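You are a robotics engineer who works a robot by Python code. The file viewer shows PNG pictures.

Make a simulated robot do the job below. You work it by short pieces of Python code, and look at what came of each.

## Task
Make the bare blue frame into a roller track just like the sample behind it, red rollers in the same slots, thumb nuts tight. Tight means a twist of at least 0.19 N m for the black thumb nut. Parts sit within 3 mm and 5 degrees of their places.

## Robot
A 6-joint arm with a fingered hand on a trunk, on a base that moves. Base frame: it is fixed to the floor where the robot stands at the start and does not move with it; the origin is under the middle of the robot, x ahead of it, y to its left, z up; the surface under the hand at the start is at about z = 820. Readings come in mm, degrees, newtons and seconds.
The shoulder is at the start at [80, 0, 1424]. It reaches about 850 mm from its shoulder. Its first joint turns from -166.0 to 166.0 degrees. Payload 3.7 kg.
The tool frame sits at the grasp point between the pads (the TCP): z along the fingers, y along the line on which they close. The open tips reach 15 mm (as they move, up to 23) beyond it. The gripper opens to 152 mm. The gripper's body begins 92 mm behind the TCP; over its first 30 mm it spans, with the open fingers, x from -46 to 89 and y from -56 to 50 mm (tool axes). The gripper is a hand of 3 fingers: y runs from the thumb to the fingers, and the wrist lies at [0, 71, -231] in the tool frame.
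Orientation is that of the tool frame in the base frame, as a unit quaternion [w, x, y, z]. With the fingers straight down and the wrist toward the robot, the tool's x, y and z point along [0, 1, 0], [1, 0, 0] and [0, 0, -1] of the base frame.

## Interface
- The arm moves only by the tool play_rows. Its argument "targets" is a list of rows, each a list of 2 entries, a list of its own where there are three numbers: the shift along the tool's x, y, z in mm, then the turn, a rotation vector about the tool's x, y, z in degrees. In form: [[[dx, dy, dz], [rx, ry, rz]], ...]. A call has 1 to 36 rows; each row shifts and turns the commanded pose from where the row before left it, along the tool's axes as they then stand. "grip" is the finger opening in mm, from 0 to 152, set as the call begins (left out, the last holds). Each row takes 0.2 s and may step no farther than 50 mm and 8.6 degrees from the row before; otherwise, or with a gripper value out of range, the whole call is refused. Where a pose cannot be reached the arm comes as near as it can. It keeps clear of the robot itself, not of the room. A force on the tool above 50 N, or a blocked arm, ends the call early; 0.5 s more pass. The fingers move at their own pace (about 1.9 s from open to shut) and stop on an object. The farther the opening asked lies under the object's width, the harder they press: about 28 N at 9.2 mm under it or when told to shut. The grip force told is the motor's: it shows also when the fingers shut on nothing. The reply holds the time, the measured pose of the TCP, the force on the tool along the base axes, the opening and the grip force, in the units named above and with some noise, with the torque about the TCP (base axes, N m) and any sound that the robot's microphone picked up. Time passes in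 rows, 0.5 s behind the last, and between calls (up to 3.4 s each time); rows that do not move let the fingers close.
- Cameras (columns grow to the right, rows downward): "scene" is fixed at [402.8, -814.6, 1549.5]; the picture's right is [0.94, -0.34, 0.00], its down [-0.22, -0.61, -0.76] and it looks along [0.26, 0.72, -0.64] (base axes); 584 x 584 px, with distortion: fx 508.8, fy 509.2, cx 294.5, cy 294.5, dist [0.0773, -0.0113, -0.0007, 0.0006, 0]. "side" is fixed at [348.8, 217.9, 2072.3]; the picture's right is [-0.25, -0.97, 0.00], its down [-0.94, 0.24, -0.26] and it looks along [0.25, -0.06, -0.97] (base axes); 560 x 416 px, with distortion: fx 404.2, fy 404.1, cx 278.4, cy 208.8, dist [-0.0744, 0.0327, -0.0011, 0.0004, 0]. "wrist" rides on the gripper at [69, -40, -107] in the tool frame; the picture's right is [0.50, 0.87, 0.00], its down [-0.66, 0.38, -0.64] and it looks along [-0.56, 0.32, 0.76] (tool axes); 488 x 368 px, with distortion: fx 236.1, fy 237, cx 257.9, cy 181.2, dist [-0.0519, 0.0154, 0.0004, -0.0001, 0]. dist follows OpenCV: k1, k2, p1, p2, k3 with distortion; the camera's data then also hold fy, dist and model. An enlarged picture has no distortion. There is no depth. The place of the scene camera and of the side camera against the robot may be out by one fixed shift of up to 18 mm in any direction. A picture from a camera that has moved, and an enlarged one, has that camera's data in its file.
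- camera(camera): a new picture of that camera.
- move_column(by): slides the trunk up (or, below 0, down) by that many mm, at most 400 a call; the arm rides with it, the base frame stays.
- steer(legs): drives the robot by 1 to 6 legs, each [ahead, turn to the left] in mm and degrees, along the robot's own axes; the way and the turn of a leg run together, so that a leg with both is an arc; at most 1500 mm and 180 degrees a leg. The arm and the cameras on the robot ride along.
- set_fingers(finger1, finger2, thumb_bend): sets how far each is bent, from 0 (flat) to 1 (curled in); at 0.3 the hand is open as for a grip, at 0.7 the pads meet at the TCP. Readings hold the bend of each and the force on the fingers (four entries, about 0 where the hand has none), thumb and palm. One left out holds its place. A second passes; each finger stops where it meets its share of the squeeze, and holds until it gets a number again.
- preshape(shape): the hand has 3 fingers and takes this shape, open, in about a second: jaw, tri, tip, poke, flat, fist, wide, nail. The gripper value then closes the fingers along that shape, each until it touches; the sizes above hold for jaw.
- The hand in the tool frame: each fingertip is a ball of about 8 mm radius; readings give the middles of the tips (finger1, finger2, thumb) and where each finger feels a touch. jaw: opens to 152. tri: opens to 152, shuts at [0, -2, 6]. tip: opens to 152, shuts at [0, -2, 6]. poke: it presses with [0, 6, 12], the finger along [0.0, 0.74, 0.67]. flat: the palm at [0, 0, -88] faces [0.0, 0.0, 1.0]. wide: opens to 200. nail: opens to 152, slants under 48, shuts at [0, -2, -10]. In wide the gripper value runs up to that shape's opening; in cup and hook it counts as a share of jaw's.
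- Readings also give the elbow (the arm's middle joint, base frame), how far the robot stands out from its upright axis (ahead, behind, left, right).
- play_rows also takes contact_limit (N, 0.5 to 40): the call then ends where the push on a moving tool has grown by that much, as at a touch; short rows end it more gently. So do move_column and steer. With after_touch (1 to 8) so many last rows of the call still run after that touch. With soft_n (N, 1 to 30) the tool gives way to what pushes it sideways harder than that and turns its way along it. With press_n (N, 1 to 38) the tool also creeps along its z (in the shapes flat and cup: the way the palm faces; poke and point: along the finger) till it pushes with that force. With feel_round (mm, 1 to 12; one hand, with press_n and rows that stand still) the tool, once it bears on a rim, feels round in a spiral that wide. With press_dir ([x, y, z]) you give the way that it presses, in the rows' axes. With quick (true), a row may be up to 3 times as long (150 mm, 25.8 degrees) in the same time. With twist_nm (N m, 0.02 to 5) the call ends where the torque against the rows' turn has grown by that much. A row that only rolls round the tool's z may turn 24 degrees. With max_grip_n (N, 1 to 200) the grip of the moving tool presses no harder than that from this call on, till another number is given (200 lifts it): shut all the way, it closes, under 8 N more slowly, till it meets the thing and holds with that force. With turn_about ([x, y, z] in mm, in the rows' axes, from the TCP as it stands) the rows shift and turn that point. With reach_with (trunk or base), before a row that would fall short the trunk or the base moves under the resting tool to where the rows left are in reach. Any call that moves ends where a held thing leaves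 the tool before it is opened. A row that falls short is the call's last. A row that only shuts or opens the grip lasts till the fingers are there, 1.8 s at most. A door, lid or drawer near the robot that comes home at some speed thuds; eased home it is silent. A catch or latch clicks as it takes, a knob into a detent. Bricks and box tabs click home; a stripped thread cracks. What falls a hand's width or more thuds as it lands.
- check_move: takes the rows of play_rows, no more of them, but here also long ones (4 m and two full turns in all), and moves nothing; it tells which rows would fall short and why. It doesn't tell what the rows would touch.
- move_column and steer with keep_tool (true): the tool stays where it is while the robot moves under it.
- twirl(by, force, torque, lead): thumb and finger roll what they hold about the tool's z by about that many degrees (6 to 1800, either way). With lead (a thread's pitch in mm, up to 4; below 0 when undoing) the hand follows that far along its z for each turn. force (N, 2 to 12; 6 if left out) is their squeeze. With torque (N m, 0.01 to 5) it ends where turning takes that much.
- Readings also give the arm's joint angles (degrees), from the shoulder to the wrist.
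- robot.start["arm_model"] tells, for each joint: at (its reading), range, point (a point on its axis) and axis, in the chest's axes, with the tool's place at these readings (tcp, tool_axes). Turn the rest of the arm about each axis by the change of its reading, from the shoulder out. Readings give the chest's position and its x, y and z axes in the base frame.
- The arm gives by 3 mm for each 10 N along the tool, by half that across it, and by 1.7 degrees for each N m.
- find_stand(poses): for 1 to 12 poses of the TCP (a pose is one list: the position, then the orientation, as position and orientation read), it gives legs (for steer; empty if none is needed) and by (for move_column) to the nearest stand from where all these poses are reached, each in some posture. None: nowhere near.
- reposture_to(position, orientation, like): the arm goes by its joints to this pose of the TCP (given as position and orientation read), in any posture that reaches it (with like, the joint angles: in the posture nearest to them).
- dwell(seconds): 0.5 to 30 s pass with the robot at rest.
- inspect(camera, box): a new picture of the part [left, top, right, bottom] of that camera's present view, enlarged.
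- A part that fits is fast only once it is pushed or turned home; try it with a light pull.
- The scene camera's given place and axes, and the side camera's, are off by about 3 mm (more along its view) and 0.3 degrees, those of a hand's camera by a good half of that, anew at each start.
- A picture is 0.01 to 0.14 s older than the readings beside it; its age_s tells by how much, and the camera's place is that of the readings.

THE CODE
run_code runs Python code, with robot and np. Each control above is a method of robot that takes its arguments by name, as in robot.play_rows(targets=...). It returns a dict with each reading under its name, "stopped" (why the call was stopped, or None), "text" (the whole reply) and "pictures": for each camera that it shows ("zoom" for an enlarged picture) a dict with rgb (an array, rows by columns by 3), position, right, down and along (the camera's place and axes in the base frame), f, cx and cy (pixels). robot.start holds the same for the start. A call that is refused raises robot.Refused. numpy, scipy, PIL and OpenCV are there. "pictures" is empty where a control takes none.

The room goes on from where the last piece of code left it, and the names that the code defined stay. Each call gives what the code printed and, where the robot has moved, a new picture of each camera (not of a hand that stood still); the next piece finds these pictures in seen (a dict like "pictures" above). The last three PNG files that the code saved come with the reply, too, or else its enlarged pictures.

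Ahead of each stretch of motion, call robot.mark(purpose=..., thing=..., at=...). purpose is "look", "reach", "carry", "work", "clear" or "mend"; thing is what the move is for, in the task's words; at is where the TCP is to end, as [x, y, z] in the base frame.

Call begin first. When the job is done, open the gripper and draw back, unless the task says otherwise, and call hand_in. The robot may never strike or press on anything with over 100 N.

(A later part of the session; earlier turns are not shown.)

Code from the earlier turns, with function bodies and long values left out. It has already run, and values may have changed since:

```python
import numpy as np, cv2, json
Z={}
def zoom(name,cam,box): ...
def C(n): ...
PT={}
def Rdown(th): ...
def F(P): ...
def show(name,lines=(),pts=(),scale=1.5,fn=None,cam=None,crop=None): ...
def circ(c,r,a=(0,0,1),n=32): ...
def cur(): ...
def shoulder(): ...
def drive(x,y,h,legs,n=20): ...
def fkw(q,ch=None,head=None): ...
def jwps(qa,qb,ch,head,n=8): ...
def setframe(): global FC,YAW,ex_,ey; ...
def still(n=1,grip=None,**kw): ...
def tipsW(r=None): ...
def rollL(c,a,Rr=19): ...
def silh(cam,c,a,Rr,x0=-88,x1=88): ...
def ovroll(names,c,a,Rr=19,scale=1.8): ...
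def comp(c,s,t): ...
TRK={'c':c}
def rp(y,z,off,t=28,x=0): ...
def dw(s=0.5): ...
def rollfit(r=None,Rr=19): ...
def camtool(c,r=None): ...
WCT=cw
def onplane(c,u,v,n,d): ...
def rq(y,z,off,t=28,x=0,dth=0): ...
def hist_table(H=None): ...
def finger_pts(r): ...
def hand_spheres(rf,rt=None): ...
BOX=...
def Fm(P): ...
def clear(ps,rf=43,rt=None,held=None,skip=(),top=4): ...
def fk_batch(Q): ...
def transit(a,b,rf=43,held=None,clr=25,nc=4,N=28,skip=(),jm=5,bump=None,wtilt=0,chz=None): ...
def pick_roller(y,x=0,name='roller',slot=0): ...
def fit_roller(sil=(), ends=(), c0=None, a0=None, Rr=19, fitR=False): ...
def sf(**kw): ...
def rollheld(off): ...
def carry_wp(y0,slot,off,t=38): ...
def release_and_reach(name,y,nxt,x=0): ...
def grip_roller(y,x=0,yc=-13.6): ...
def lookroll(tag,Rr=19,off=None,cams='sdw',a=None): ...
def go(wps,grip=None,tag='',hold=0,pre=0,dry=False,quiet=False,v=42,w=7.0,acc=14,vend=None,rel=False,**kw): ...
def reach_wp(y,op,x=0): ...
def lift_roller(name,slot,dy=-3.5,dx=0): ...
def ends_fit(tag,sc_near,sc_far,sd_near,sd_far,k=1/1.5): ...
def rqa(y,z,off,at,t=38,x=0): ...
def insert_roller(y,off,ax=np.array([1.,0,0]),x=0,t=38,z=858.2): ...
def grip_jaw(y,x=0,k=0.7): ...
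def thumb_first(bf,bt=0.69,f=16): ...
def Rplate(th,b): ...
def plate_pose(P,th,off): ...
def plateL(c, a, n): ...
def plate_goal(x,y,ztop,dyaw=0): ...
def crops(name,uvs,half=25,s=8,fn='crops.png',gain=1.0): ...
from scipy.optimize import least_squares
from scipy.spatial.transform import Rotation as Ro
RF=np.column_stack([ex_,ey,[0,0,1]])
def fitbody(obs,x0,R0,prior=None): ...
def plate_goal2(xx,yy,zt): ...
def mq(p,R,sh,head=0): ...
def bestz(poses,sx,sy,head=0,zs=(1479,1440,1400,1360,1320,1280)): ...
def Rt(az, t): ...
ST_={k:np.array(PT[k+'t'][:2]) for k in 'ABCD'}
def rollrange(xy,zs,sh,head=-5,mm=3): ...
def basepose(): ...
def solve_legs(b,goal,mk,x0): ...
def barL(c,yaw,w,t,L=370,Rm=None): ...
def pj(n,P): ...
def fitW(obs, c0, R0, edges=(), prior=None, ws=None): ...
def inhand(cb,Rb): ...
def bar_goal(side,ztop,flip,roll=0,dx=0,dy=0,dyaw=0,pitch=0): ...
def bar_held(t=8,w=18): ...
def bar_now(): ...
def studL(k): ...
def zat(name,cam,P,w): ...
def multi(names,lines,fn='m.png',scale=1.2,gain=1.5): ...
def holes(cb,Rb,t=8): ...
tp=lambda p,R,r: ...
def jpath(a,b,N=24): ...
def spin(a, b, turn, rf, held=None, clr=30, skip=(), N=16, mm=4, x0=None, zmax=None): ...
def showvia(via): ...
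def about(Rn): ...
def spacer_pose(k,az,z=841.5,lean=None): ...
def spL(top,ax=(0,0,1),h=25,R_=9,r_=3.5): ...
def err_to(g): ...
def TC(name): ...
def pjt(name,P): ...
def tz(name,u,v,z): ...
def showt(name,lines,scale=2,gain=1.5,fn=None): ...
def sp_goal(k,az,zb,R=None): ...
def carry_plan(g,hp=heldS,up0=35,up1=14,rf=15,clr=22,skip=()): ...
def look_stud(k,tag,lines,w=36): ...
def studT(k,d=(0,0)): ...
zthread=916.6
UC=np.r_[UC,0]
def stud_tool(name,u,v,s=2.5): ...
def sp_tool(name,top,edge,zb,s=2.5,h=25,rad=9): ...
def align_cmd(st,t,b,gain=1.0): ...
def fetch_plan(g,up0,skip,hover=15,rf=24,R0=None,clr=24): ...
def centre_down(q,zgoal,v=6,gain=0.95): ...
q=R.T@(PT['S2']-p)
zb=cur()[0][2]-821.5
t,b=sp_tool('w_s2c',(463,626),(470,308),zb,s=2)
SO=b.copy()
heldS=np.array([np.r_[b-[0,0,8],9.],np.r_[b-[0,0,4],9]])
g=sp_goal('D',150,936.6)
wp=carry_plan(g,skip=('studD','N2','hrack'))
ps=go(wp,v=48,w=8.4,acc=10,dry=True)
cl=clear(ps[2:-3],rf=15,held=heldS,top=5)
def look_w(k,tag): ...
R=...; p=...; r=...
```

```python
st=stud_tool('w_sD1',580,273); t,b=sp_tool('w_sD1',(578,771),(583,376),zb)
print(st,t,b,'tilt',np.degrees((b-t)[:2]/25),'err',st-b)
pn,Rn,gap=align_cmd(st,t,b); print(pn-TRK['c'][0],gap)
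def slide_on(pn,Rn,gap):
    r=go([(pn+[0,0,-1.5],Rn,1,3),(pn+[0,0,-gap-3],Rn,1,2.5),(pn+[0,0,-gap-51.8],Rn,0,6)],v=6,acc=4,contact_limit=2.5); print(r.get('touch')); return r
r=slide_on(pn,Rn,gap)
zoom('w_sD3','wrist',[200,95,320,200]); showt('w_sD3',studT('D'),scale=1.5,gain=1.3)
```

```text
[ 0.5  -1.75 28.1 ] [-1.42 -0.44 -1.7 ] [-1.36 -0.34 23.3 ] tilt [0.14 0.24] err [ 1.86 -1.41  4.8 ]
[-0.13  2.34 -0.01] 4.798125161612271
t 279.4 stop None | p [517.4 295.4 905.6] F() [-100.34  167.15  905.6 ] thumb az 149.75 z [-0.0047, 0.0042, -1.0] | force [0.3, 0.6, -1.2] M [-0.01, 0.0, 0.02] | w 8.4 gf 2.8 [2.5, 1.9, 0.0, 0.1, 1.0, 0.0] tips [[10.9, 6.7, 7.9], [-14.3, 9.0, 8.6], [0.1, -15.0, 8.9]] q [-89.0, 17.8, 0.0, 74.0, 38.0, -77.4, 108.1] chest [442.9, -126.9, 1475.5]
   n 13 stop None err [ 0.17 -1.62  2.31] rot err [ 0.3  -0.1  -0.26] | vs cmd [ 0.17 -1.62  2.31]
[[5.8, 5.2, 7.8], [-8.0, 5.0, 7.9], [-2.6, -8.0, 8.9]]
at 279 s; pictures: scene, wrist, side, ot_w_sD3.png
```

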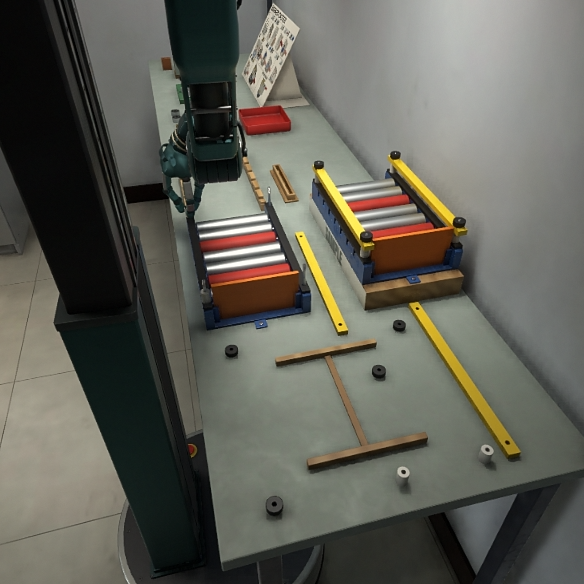

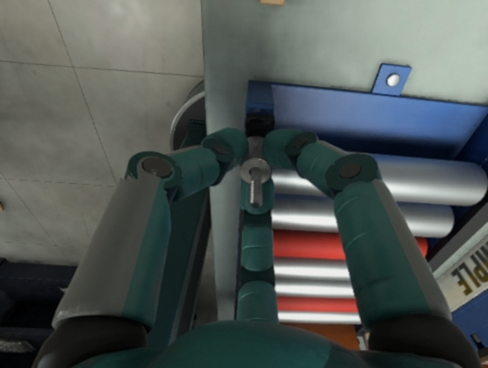

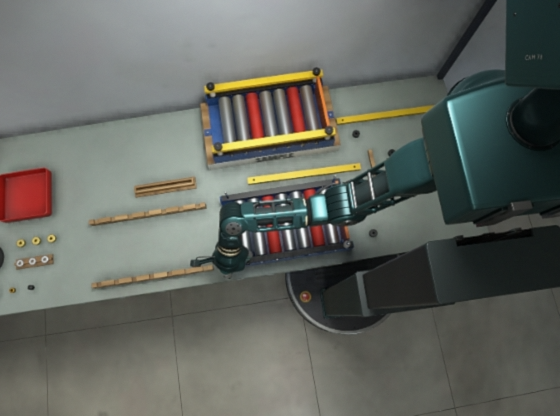

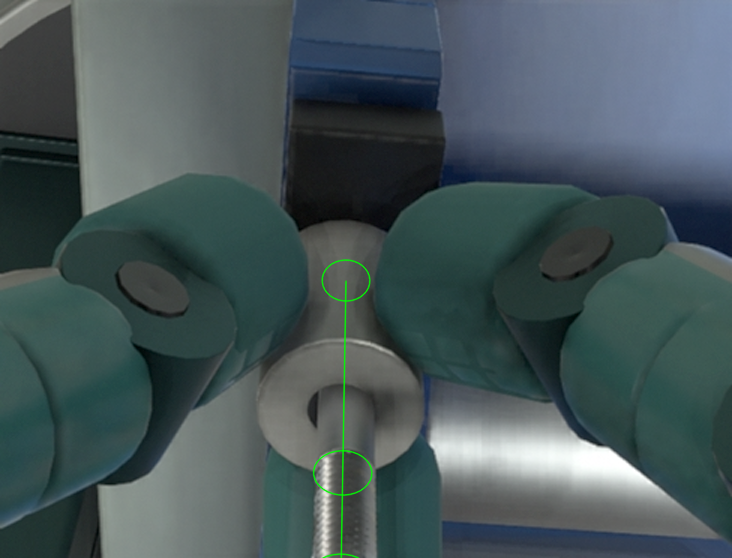

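```python
sh,hd=shoulder()
for az in (110,118,125):
    best=[]
    for lx in range(-8,9,2):
        for ly in range(-8,9,2):
            if np.hypot(lx,ly)>8.1: continue
            R=Rdown(az)@Ro.from_rotvec(np.radians([lx,ly,0])).as_matrix()
            ms=[mq(np.r_[ST_['B'],z]-6*R[:,2],R,sh,hd) for z in (894,925,952)]
            best.append((round(min(m[0] for m in ms),1),lx,ly,[round(m[0],1) for m in ms]))
    print(az,sorted(best,reverse=True)[:4],[b_ for b_ in best if b_[1]==0 and b_[2]==0], max(b_ for b_ in best if np.hypot(b_[1],b_[2])<4.6))
print(mq(np.r_[ST_['B'],930],Rdown(118),sh,hd))
fD=F(np.r_[ST_['D'],0]); BOX['spD']=([fD[0]-9,fD[1]-9,870],[fD[0]+9,fD[1]+9,904.5])
g=spacer_pose('S4',-15,842)
wp=fetch_plan(g,60,('S4','studD','hrack','Y2'))
ps=go(wp,v=48,w=8.4,acc=12,dry=True); cl=clear(ps[3:-3],rf=24,top=5); print(cl)
if cl[0][1][0]>10:
    robot.mark(purpose='reach',thing='white spacer',at=[round(float(v),1) for v in g[0]])
    r=go(wp,grip=31,pre=1,v=48,w=8.4,acc=12,hold=1)
    zoom('w_s4a','wrist',[200,100,320,190]); p,R=cur(); q=R.T@(PT['S4']-p); print(q); showt('w_s4a',spL(q,(0,0,-1)),scale=2)
    zat('sc_sD4','scene',np.r_[ST_['D'],895],50); show('sc_sD4',lines=spL(np.r_[ST_['D'],904.3]),scale=1)
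```

```text
110 [(np.float64(3.0), -6, -2, [np.float64(3.0), np.float64(3.5), np.float64(3.1)]), (np.float64(2.2), -4, -2, [np.float64(3.1), np.float64(3.5), np.float64(2.2)]), (np.float64(1.5), -6, -4, [np.float64(5.6), np.float64(6.1), np.float64(1.5)]), (np.float64(1.2), -2, -2, [np.float64(3.3), np.float64(3.6), np.float64(1.2)])] [(np.float64(1.0), 0, 0, [np.float64(1.0), np.float64(1.3), np.float64(1.5)])] (np.float64(2.2), -4, -2, [np.float64(3.1), np.float64(3.5), np.float64(2.2)])
118 [(np.float64(1.4), -8, 0, [np.float64(2.1), np.float64(2.6), np.float64(1.4)]), (np.float64(0.3), -6, 0, [np.float64(2.4), np.float64(2.8), np.float64(0.3)]), (np.float64(0.2), -4, 2, [np.float64(0.2), np.float64(0.5), np.float64(0.5)]), (np.float64(-0.3), -6, 2, [np.float64(-0.3), np.float64(0.1), np.float64(1.5)])] [(np.float64(-3.4), 0, 0, [np.float64(4.1), np.float64(1.2), np.float64(-3.4)])] (np.float64(0.2), -4, 2, [np.float64(0.2), np.float64(0.5), np.float64(0.5)])
125 [(np.float64(-1.0), -6, 4, [np.float64(-1.0), np.float64(-0.7), np.float64(-0.7)]), (np.float64(-2.1), -6, 2, [np.float64(1.5), np.float64(2.0), np.float64(-2.1)]), (np.float64(-2.2), -8, 0, [np.float64(3.5), np.float64(2.9), np.float64(-2.2)]), (np.float64(-2.3), -4, 4, [np.float64(-0.2), np.float64(0.1), np.float64(-2.3)])] [(np.float64(-7.4), 0, 0, [np.float64(2.5), np.float64(-2.8), np.float64(-7.4)])] (np.float64(-3.6), -4, 2, [np.float64(2.3), np.float64(1.3), np.float64(-3.6)])
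(np.float64(1.3583110673384482), array([ -13.35,  -16.52,    0.  ,  118.99,   40.58, -113.64,   81.11]))
n=25 margin 6.2 at row 11 q=[  -9.  -15.    0.  126.   37. -103.  121.] maxstep 11
every row is in reach
fingertips at the last pose, as now bent (base frame): [[812.0, -504.0, 849.0], [816.0, -478.0, 849.0], [836.0, -499.0, 848.0]]
[('studB', (21.3, 8, 35)), ('sampleTop', (22.0, 10, 27)), ('studD', (29.4, 0, 35)), ('S4', (34.2, 18, 11)), ('sample', (35.2, 10, 31))]
t 286.2 stop None | p [ 821.5 -493.5  855.7] F() [ 274.54 -590.68  855.7 ] thumb az -15.53 z [0.0028, -0.0004, -1.0] | force [-0.3, 0.7, 0.2] M [0.03, -0.02, -0.01] | w 31.5 gf 0.0 [0.0, 0.0, 0.0, 0.1, 0.0, 0.0] tips [[21.3, 12.2, 5.8], [-20.5, 12.6, 6.0], [0.7, -24.7, 5.0]] q [48.3, 22.0, 0.0, 56.8, 32.5, -50.9, 125.2] chest [442.8, -127.4, 1475.5]
   n 27 stop None err [-3.11 -1.22 -1.3 ] rot err [-0.02 -0.16 -0.53] | vs cmd [-3.11 -1.22 -1.3 ]
[-2.01 -2.64  9.24]
at 286 s; pictures: scene, wrist, side, ot_w_s4a.png, ov_sc_sD4.png
```

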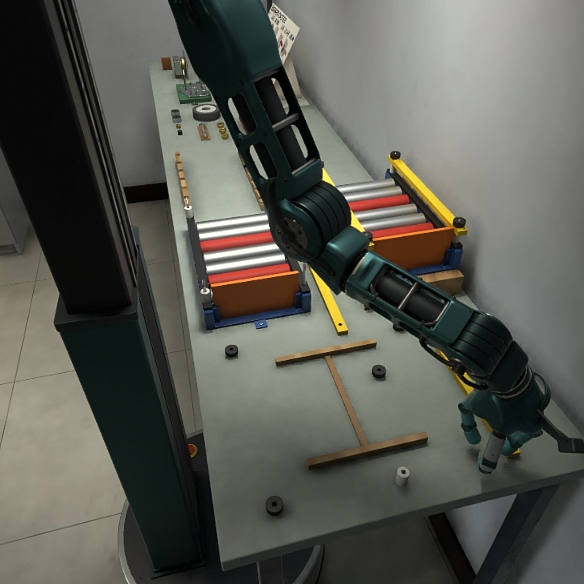

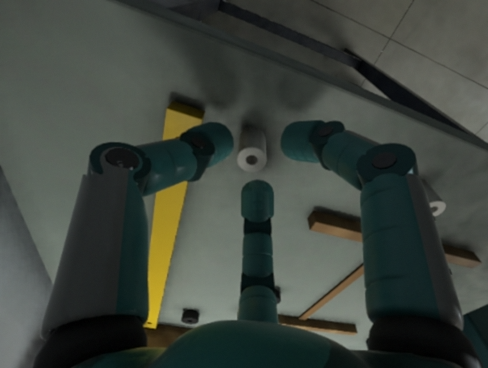

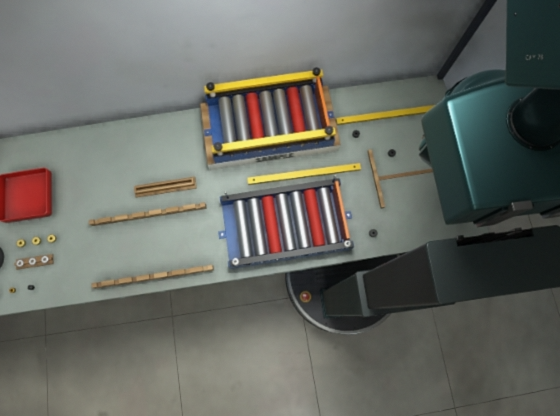

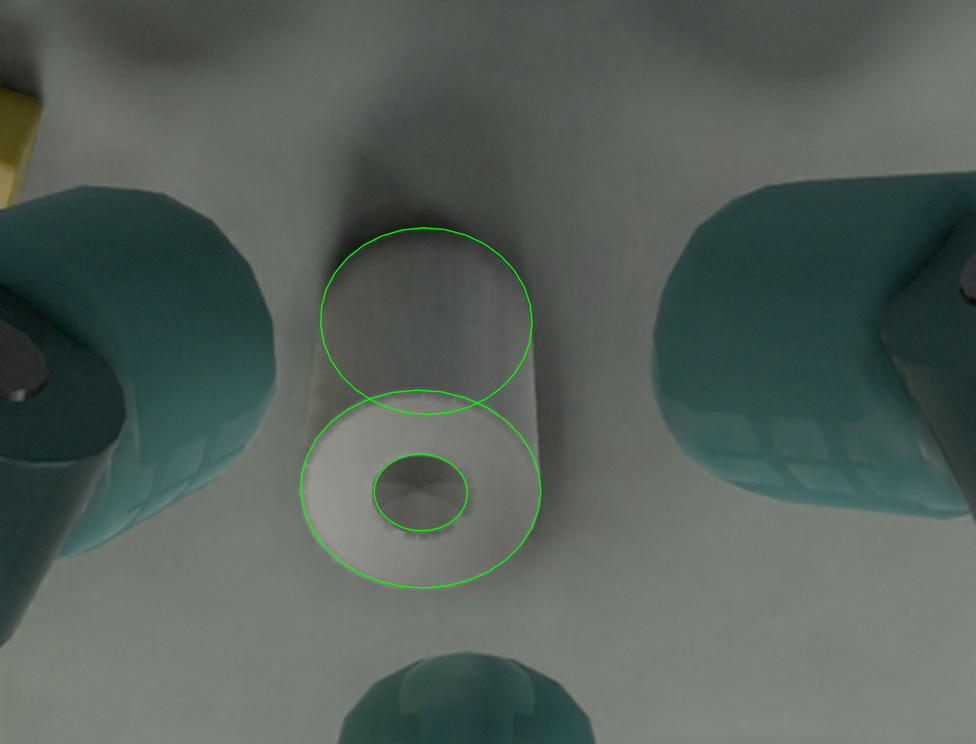

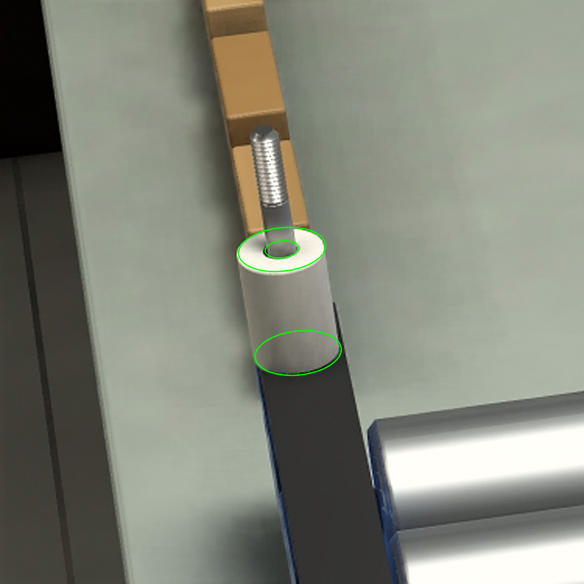

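```python
r=centre_down([-2.0,-2.6,9.2],842.5,gain=0.85)
zoom('w_s4b','wrist',[200,110,320,200]); p,R=cur(); q=R.T@(PT['S4']-p); print(q); showt('w_s4b',spL([0,0,q[2]],(0,0,-1)),scale=2)
```

```text
t 287.2 stop None | p [ 821.5 -493.7  843.3] F() [ 274.55 -590.88  843.3 ] thumb az -15.44 z [0.0028, -0.0004, -1.0] | force [0.9, -0.1, -0.7] M [0.01, -0.02, 0.02] | w 31.5 gf 0.0 [0.1, 0.0, 0.0, 0.0, 0.1, 0.0] tips [[21.3, 12.2, 5.8], [-20.5, 12.6, 6.0], [0.7, -24.7, 5.0]] q [48.0, 23.1, 0.0, 52.0, 34.1, -47.7, 122.9] chest [442.8, -127.3, 1475.5]
   n 4 stop None err [-5.71 -2.47 -0.5 ] rot err [-0.02 -0.16 -0.44] | vs cmd [-5.71 -2.47 -0.5 ]
[-2.2  -2.63 -3.16]
at 287 s; pictures: scene, wrist, side, ot_w_s4b.png
```

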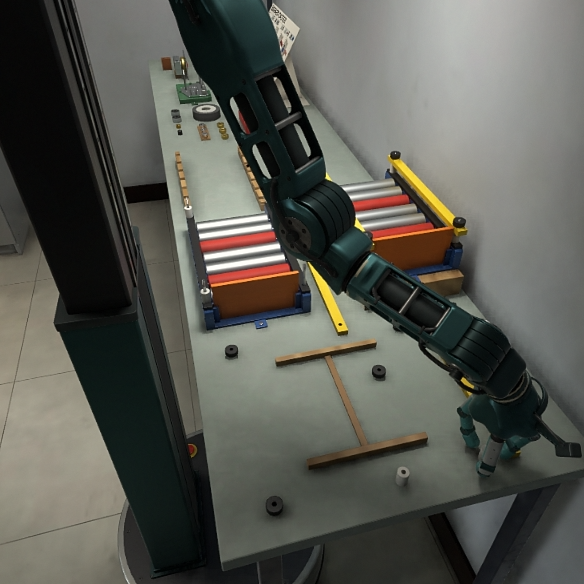

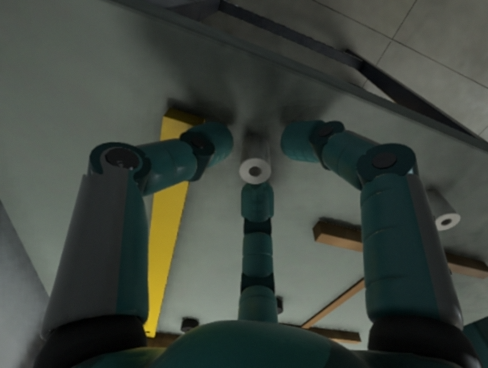

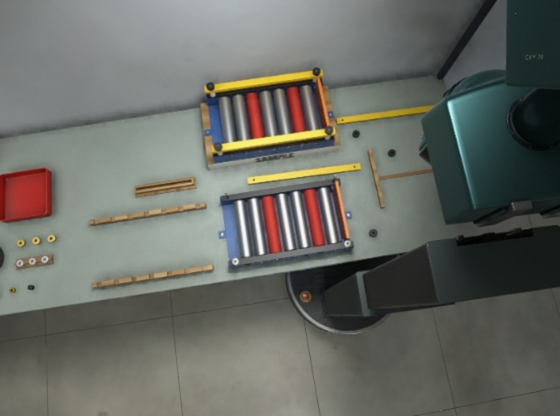

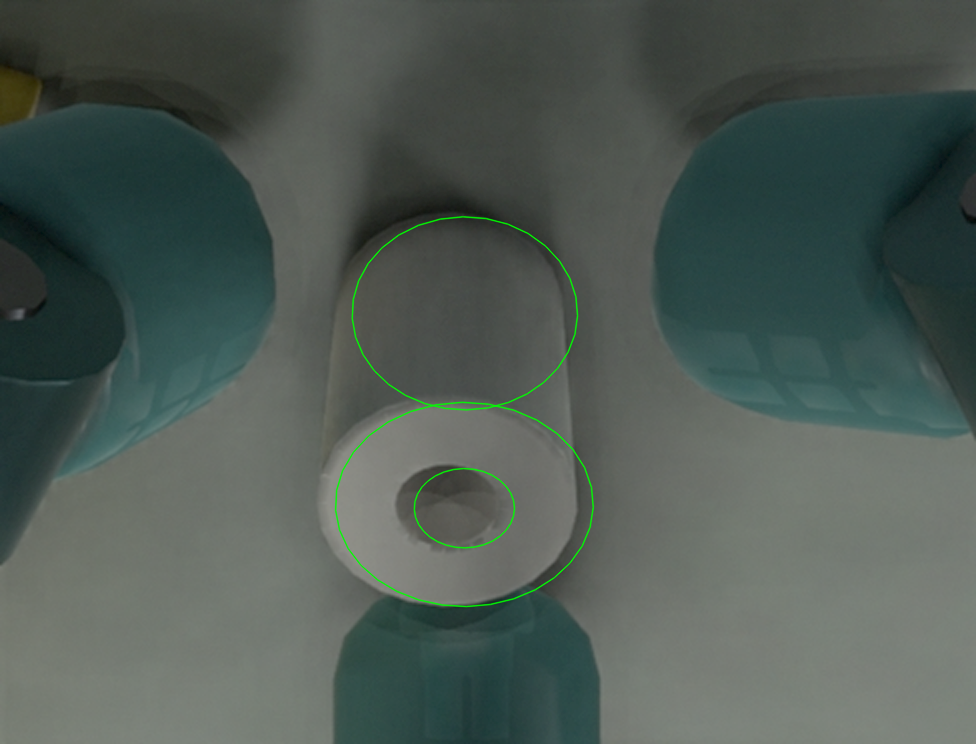

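```python
r=sf(finger1=0.70,finger2=0.70,thumb_bend=0.670); print(r.get('touch'))
zb=(cur()[0][2]+843.3)/2-821.5
zoom('w_s4c','wrist',[216,102,300,186]); showt('w_s4c',spL([0,0,zb-25],(0,0,-1)),scale=2)
```

```text
t 288.5 stop None | p [ 821.4 -493.8  843.5] F() [ 274.46 -590.99  843.5 ] thumb az -15.44 z [0.0012, -0.0016, -1.0] | force [-0.6, 0.0, 2.4] M [0.01, 0.05, 0.01] | w 11.6 gf 4.2 [3.3, 3.8, 0.1, 0.0, 1.3, 0.1] tips [[13.7, 7.8, 9.4], [-13.0, 6.8, 9.1], [0.5, -15.1, 6.1]] q [48.0, 23.1, 0.0, 52.1, 34.1, -47.7, 122.9] chest [442.6, -127.1, 1475.5]
   touch [[8.6, 6.2, 8.8], [-7.3, 5.2, 9.5], [0.4, -7.5, 5.8]] bend [0.65, 0.65, 0.66]
[[8.6, 6.2, 8.8], [-7.3, 5.2, 9.5], [0.4, -7.5, 5.8]]
at 288 s; pictures: scene, wrist, side, ot_w_s4c.png
```

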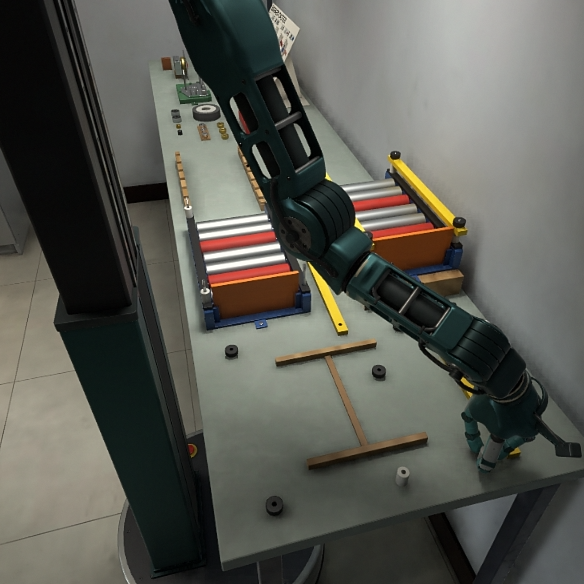

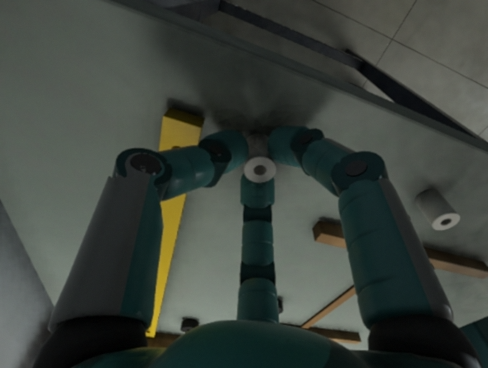

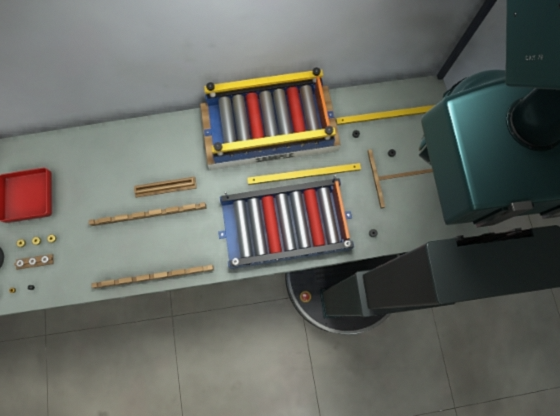

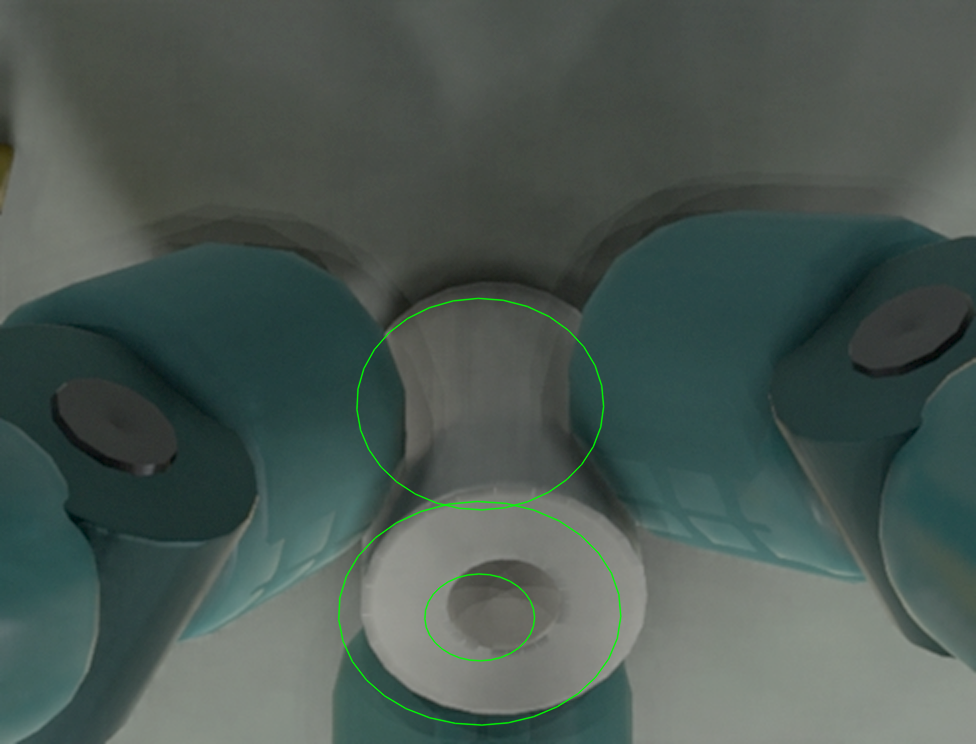

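```python
t,b=sp_tool('w_s4c',(504,601),(492,282),zb,s=2); print(t,b)
SO=b.copy(); heldS=np.array([np.r_[b-[0,0,8],9.],np.r_[b-[0,0,4],9]]); BOX.pop('S4',None)
g=sp_goal('C',112,936.6)
wp=carry_plan(g,skip=('studC','N2','hrack','Y2'),clr=25)
ps=go(wp,v=48,w=8.4,acc=10,dry=True); cl=clear(ps[2:-3],rf=15,held=heldS,top=5); print(cl)
if cl[0][1][0]>12:
    robot.mark(purpose='carry',thing='white spacer',at=[round(float(v),1) for v in g[0]-[0,0,57]])
    r=go(wp,v=48,w=8.4,acc=10,hold=1); print(r.get('touch')); p,R=cur(); print(F(p+R@SO))
    look_w('C','sC1')
```

```text
[ 1.94  0.69 -3.1 ] [ 1.5  0.1 21.9]
n=22 margin 6.8 at row 10 q=[  5. -15.   0. 131.  35. -98. 128.] maxstep 11
every row is in reach
fingertips at the last pose, as now bent (base frame): [[733.0, 270.0, 951.0], [707.0, 261.0, 951.0], [711.0, 286.0, 954.0]]
[('sampleTop', (23.3, 8, 31)), ('studC', (34.2, 16, 35)), ('table', (37.0, 0, 42)), ('Y2', (41.0, 0, 42)), ('sample', (48.1, 8, 34))]
t 293.5 stop None | p [719.1 270.9 958.3] F() [102.76 161.18 958.3 ] thumb az 111.68 z [-0.0008, 0.0039, -1.0] | force [-0.4, 0.1, 0.3] M [0.02, -0.02, 0.02] | w 10.3 gf 5.0 [3.4, 3.3, 0.1, 0.0, 3.1, 0.1] tips [[14.1, 7.7, 10.3], [-13.0, 6.8, 9.1], [0.0, -14.0, 6.4]] q [-64.3, 19.2, 0.0, 83.4, 32.4, -78.6, 125.8] chest [442.9, -127.0, 1475.5]
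   n 23 stop None err [ 2.64 -3.83 -0.2 ] rot err [ 0.23  0.04 -0.32] | vs cmd [ 2.64 -3.83 -0.2 ]
[[7.9, 6.9, 8.9], [-6.8, 5.3, 8.9], [0.2, -7.1, 7.0]]
[104.12 161.85 936.4 ]
at 294 s; pictures: scene, wrist, side, ot_w_sC1.png
```

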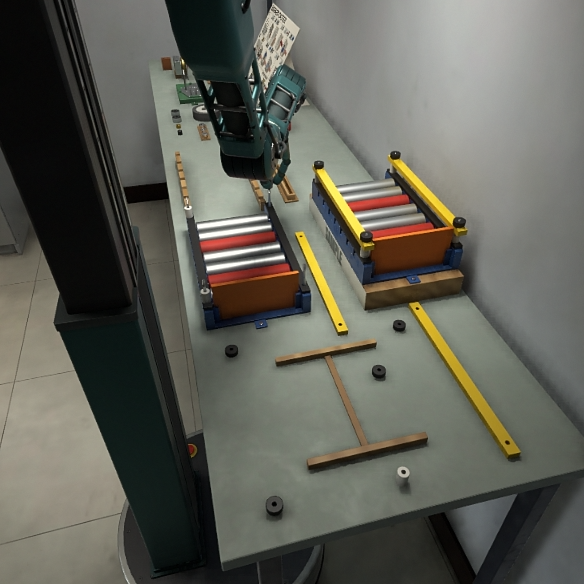

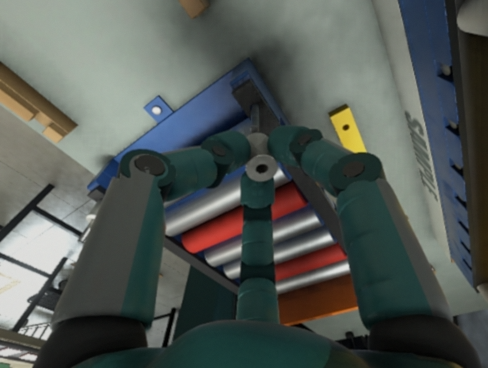

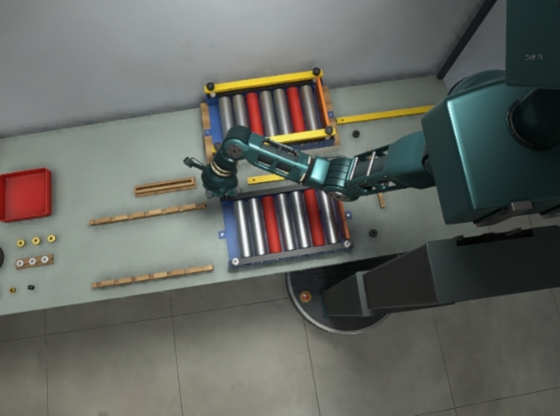

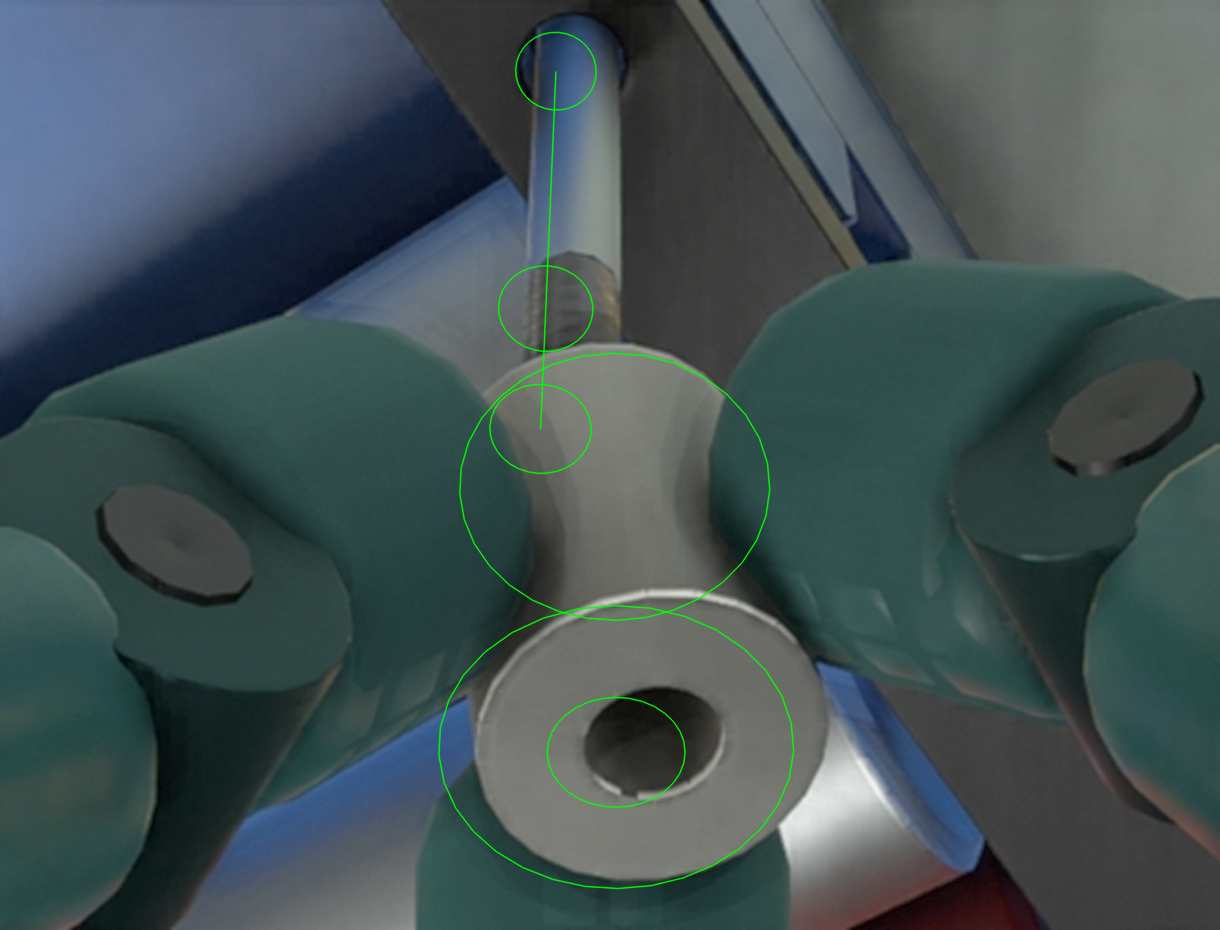

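```python
def fit_cyl(name,top_pts,bot_pts,zb,s=2.5,h=25,rad=9,rb=None,x0=(0,0,0,0),wz=2.0):
    rb=rad if rb is None else rb
    T=(np.array(top_pts,float)+.5)/s-.5; B=(np.array(bot_pts,float)+.5)/s-.5
    def tb(x):
        t=np.array([x[0],x[1],zb-h+x[4]]); d=np.array([x[2],x[3],0.]); d[2]=np.sqrt(h*h-d@d); return t,t+d
    def dist(P,cen,ax,r_):
        e=pjt(name,np.array(circ(cen,r_,ax,n=360))); return [np.min(np.linalg.norm(e-q,axis=1)) for q in P]
    def res(x):
        t,b=tb(x); ax=(t-b)/h
        return np.r_[dist(T,t,ax,rad),dist(B,b,ax,rb),x[4]*wz]
    from scipy.optimize import minimize
    o=minimize(lambda x:np.sum(res(x)**2),np.r_[x0,0],method='Nelder-Mead',options=dict(xatol=0.01,fatol=0.001,maxiter=1500,initial_simplex=np.r_[x0,0]+np.vstack([np.zeros(5),np.eye(5)])))
    t,b=tb(o.x); return t,b,res(o.x)
t,b,rs=fit_cyl('w_sC1',[(475,760),(827,712),(675,590),(630,880),(530,640),(780,825)],[(484,395),(530,358),(603,342),(670,358),(724,395)],zb,x0=(3,1.5,-1,-2))
st=stud_tool('w_sC1',574,253)
print(st,t,b,np.round(rs,1),'tilt',np.degrees((b-t)[:2]/25),'err',st-b)
showt('w_sC1',spL(t,(t-b)/25),scale=2,gain=1.3)
p,R=cur(); zat('sc_sC1','scene',np.array(PT['Ct'])+[0,0,10],30); show('sc_sC1',lines=spL(p+R@t,R@(t-b)/25)+studL('C'),scale=1.3)
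```

```text
[ 2.11 -3.17 26.7 ] [ 3.22  1.22 -3.37] [ 1.62 -1.15 21.47] [ 0.4  0.5  0.5  0.3  0.1  0.6  0.8  1.1  0.8  0.6  0.3 -0.5] tilt [-3.69 -5.42] err [ 0.49 -2.03  5.23]
at 294 s; pictures: ot_w_sC1.png, ov_sc_sC1.png
```

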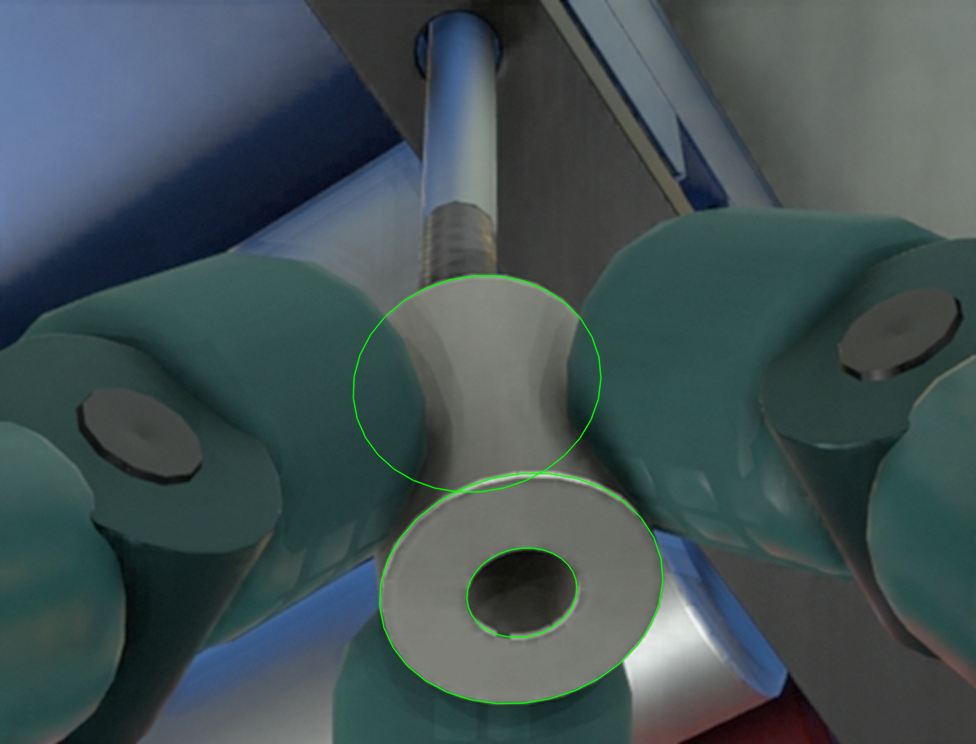

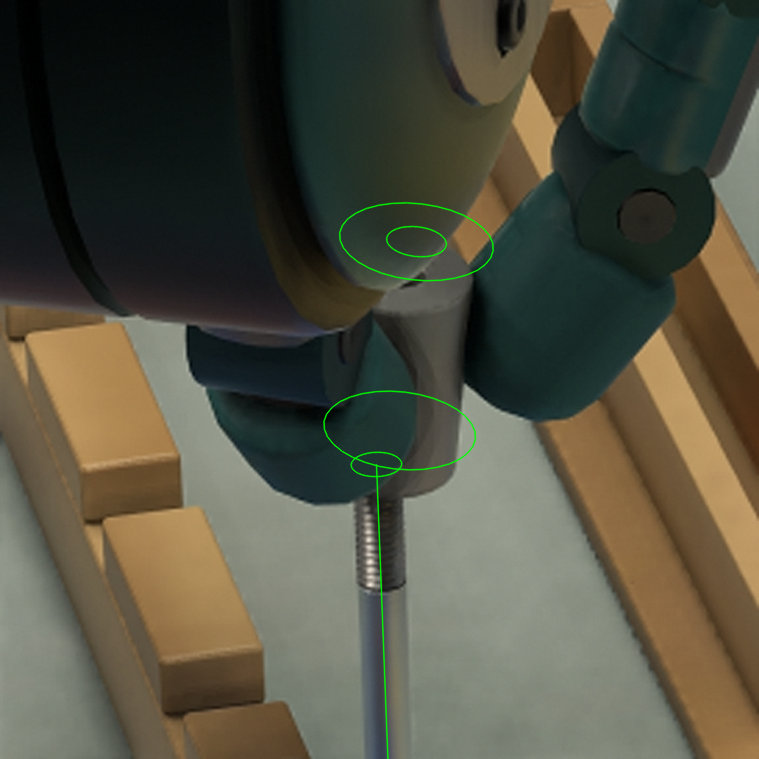

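```python
def hand_offset(wn,uv,k,sn,bot,sil,t,b,sw=2.5,ss=1.3,rad=9):
    p,R=cur(); ax=(t-b)/np.linalg.norm(t-b)
    uv=(np.array(uv)+.5)/sw-.5; bot=(np.array(bot,float)+.5)/ss-.5; sil=(np.array(sil,float).reshape(-1,2)+.5)/ss-.5
    def res(d):
        o=[]; pp=p+d
        e=pjt(wn,np.array([R.T@(q-pp) for q in circ(np.r_[ST_[k],zthread],3,n=72)])); cen=pjt(wn,R.T@(np.r_[ST_[k],zthread]-pp))
        sc=np.ptp(e[:,0])/6
        o+=[(cen[0]-uv[0])/sc,(e[:,1].min()-uv[1])/sc]
        e=np.array([pj(sn,pp+R@q) for q in circ(b,rad,ax,n=180)]); sc=np.ptp(e[:,0])/(2*rad); cen=e.mean(0)
        for q in bot:
            i=np.argmin(np.linalg.norm(e-q,axis=1)); o.append((np.linalg.norm(q-cen)-np.linalg.norm(e[i]-cen))/sc)
        a2=pj(sn,pp+R@b); b2=pj(sn,pp+R@t); dd=(b2-a2)/np.linalg.norm(b2-a2)
        for q in sil: o.append(abs((q[0]-a2[0])*dd[1]-(q[1]-a2[1])*dd[0])/sc-rad)
        return np.r_[o,0.05*d]
    s=least_squares(res,np.array([-1,0,-1.]),diff_step=None,x_scale=1.0,jac='3-point'); 
    from scipy.optimize import minimize
    o=minimize(lambda d:np.sum(res(d)**2),s.x,method='Nelder-Mead',options=dict(initial_simplex=s.x+np.vstack([np.zeros(3),np.eye(3)]),xatol=0.02))
    return o.x,res(o.x)
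dlt,rs=hand_offset('w_sC1',(574,253),'C','sc_sC1',[(405,497),(435,490),(452,476)],[(458,440),(463,360)],t,b); print(dlt,np.round(rs,2))
p,R=cur(); st2=R.T@(np.r_[ST_['C'],931.6]-p-dlt); print(st2,st2-b)
show('sc_sC1',lines=spL(p+dlt+R@t,R@(t-b)/25)+studL('C')+[np.array(circ(np.r_[ST_['C'],zthread],3))],scale=1.3)
print(Z['w_sC1']['position']-(p+R@WCT['position']))
```

```text
[-2.79 -0.69 -2.92] [-0.11  0.03  0.01  0.04  0.02  0.1  -0.14 -0.14 -0.03 -0.15]
[ 3.29 -3.96 23.8 ] [ 1.67 -2.82  2.33]
[-2.96 -1.34 -3.37]
at 294 s; pictures: ov_sc_sC1.png
```

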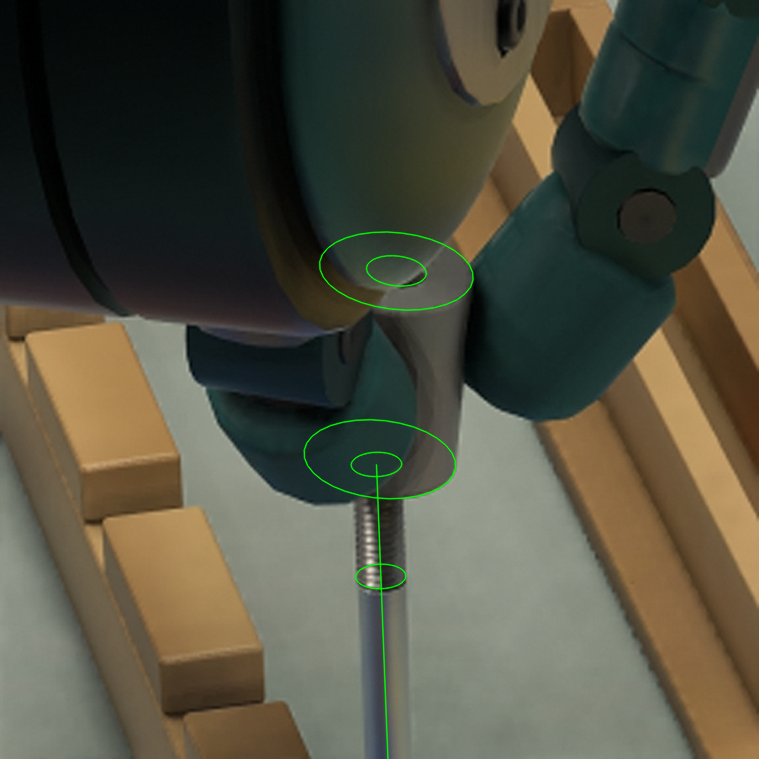

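```python
def cur2(name):
    c_=C(name); Aw=np.column_stack([c_['right'],c_['down'],c_['along']]); At=np.column_stack([WCT['right'],WCT['down'],WCT['along']])
    R=Ro.from_matrix(Aw@At.T).as_matrix(); return np.array(c_['position'])-R@WCT['position'],R
print(cur2('w_sC1')[0]-cur()[0], cur2('w_sD1')[0], cur2('w_sA2')[0])
def studT(k,name):
    p,R=cur2(name); T=lambda P:R.T@(np.array(P)-p)
    return [np.array([T(q) for q in circ(np.r_[ST_[k],z],3)]) for z in (931.6,zthread,879.3)]+[np.array([T(np.r_[ST_[k],z]) for z in (931.6,879.3)])]
def stud_tool(name,u,v,s=2.5):
    p,R=cur2(name); zt=(R.T@(np.r_[p[:2],zthread]-p))[2]
    e=tz(name,(u+.5)/s-.5,(v+.5)/s-.5,zt)
    for i in range(3):
        hz=(p+R@e)[2]-zthread; zt+=hz; e=tz(name,(u+.5)/s-.5,(v+.5)/s-.5,zt)
    return e-3*UC+(R.T@np.array([0,0,1.]))*(931.6-zthread)
def look_w(k,tag,t=None,b=None):
    if t is None: t=SO-[0,0,25]; b=SO
    zoom('w_'+tag,'wrist',[216,102,300,186]); showt('w_'+tag,studT(k,'w_'+tag)+spL(t,(t-b)/25),scale=2.5,gain=1.3)
    p,R=cur2('w_'+tag); print('by camera pose',np.round(F(p+R@b),1),'tilt',np.round(np.degrees(RF.T@R@(b-t)/25)[:2],1))
pn,Rn,gap=align_cmd(st2,t,b); print(pn-TRK['c'][0],gap)
r=go([(pn+[0,0,1.5],Rn)],v=5,w=3,acc=4,hold=1)
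look_w('C','sC2',t,b)
```

```text
[-3.17 -1.16 -3.04] [517.48 291.71 957.31] [485.94 -39.08 956.07]
[-1.53  4.7  -0.13] 2.3185752167688354
t 294.6 stop None | p [716.6 274.7 961. ] F() [ 99.92 164.73 961.  ] thumb az 111.40 z [0.0977, -0.0647, -0.9931] | force [-0.1, -0.2, -0.6] M [-0.03, 0.0, 0.02] | w 10.3 gf 4.9 [3.3, 3.3, 0.0, 0.1, 3.2, 0.1] tips [[14.1, 7.7, 10.3], [-13.0, 6.8, 9.1], [0.0, -14.0, 6.4]] q [-68.8, 20.2, 0.0, 83.7, 24.1, -78.8, 129.0] chest [442.9, -127.2, 1475.5]
   n 4 stop None err [ 1.67 -4.74  1.13] rot err [ 0.22 -0.16 -0.4 ] | vs cmd [ 1.67 -4.74  1.13]
by camera pose [100.  164.9 937.4] tilt [0.  0.1]
at 295 s; pictures: scene, wrist, side, ot_w_sC2.png
```

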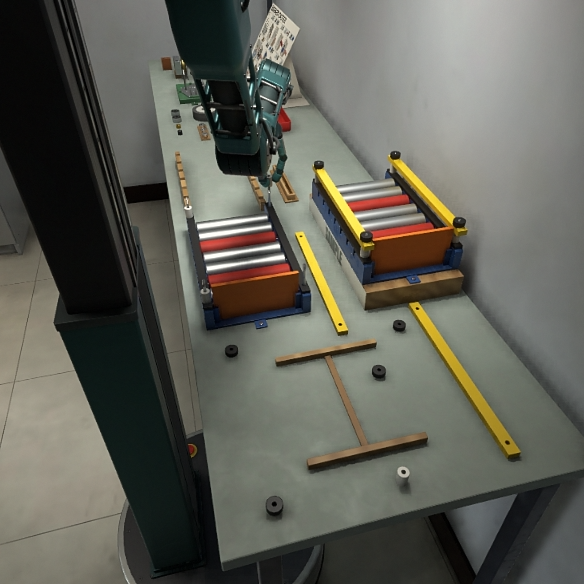

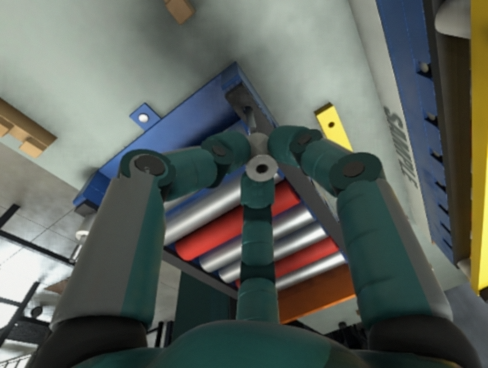

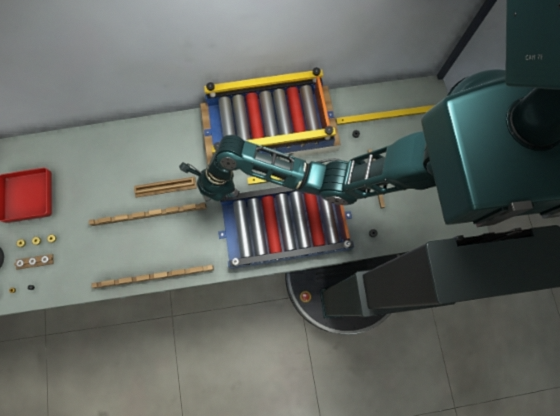

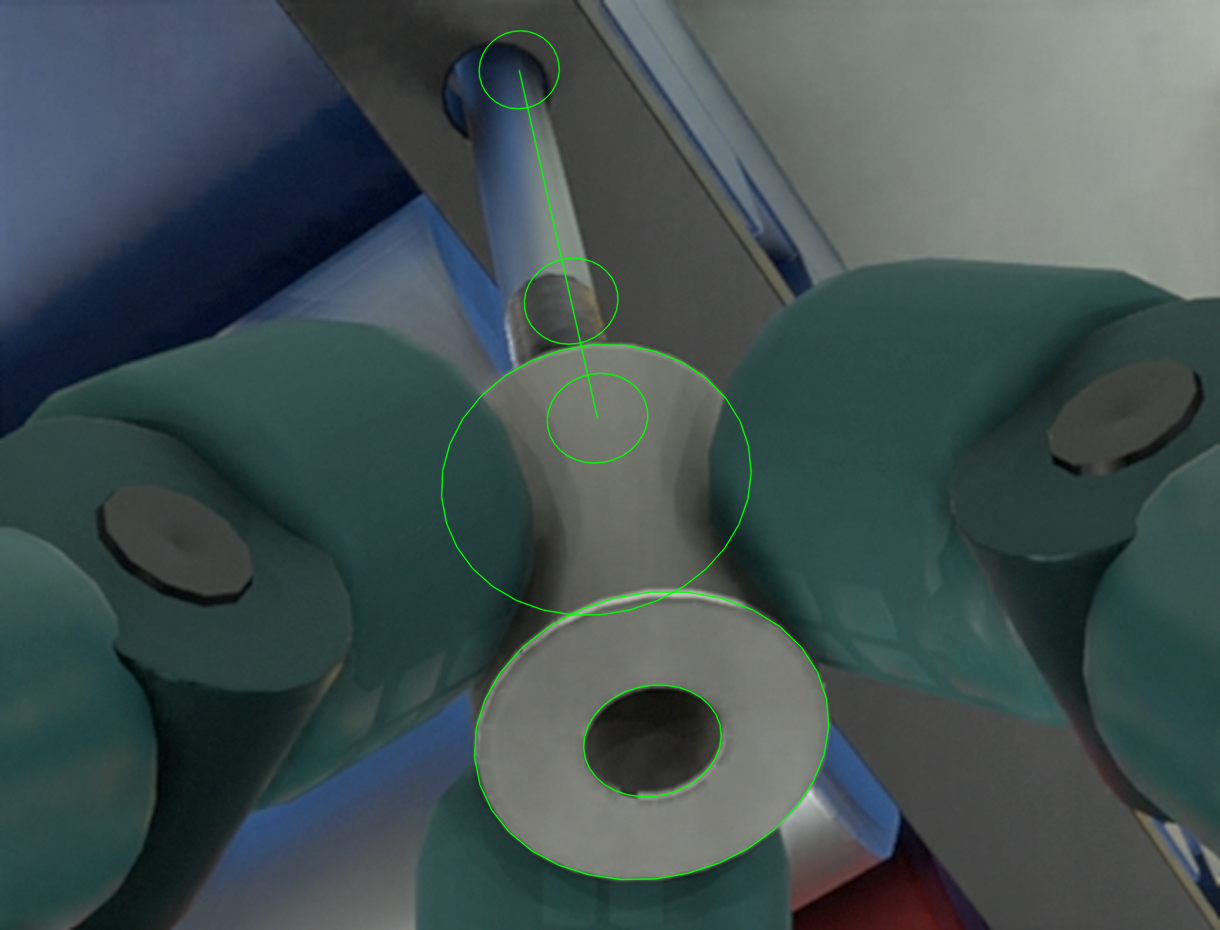

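```python
zat('sc_sC2','scene',np.array(PT['Ct'])+[0,0,10],30)
p,R=cur(); st=stud_tool('w_sC2',554,274); print('wrist only',RF.T@R@(st-b))
show('sc_sC2',lines=spL(p+R@t,R@(t-b)/25)+studL('C'),scale=1.3); print(F(p+R@b))
```

```text
wrist only [-0.33  0.13 -5.88]
[103.06 165.29 939.68]
at 295 s; pictures: ov_sc_sC2.png
```

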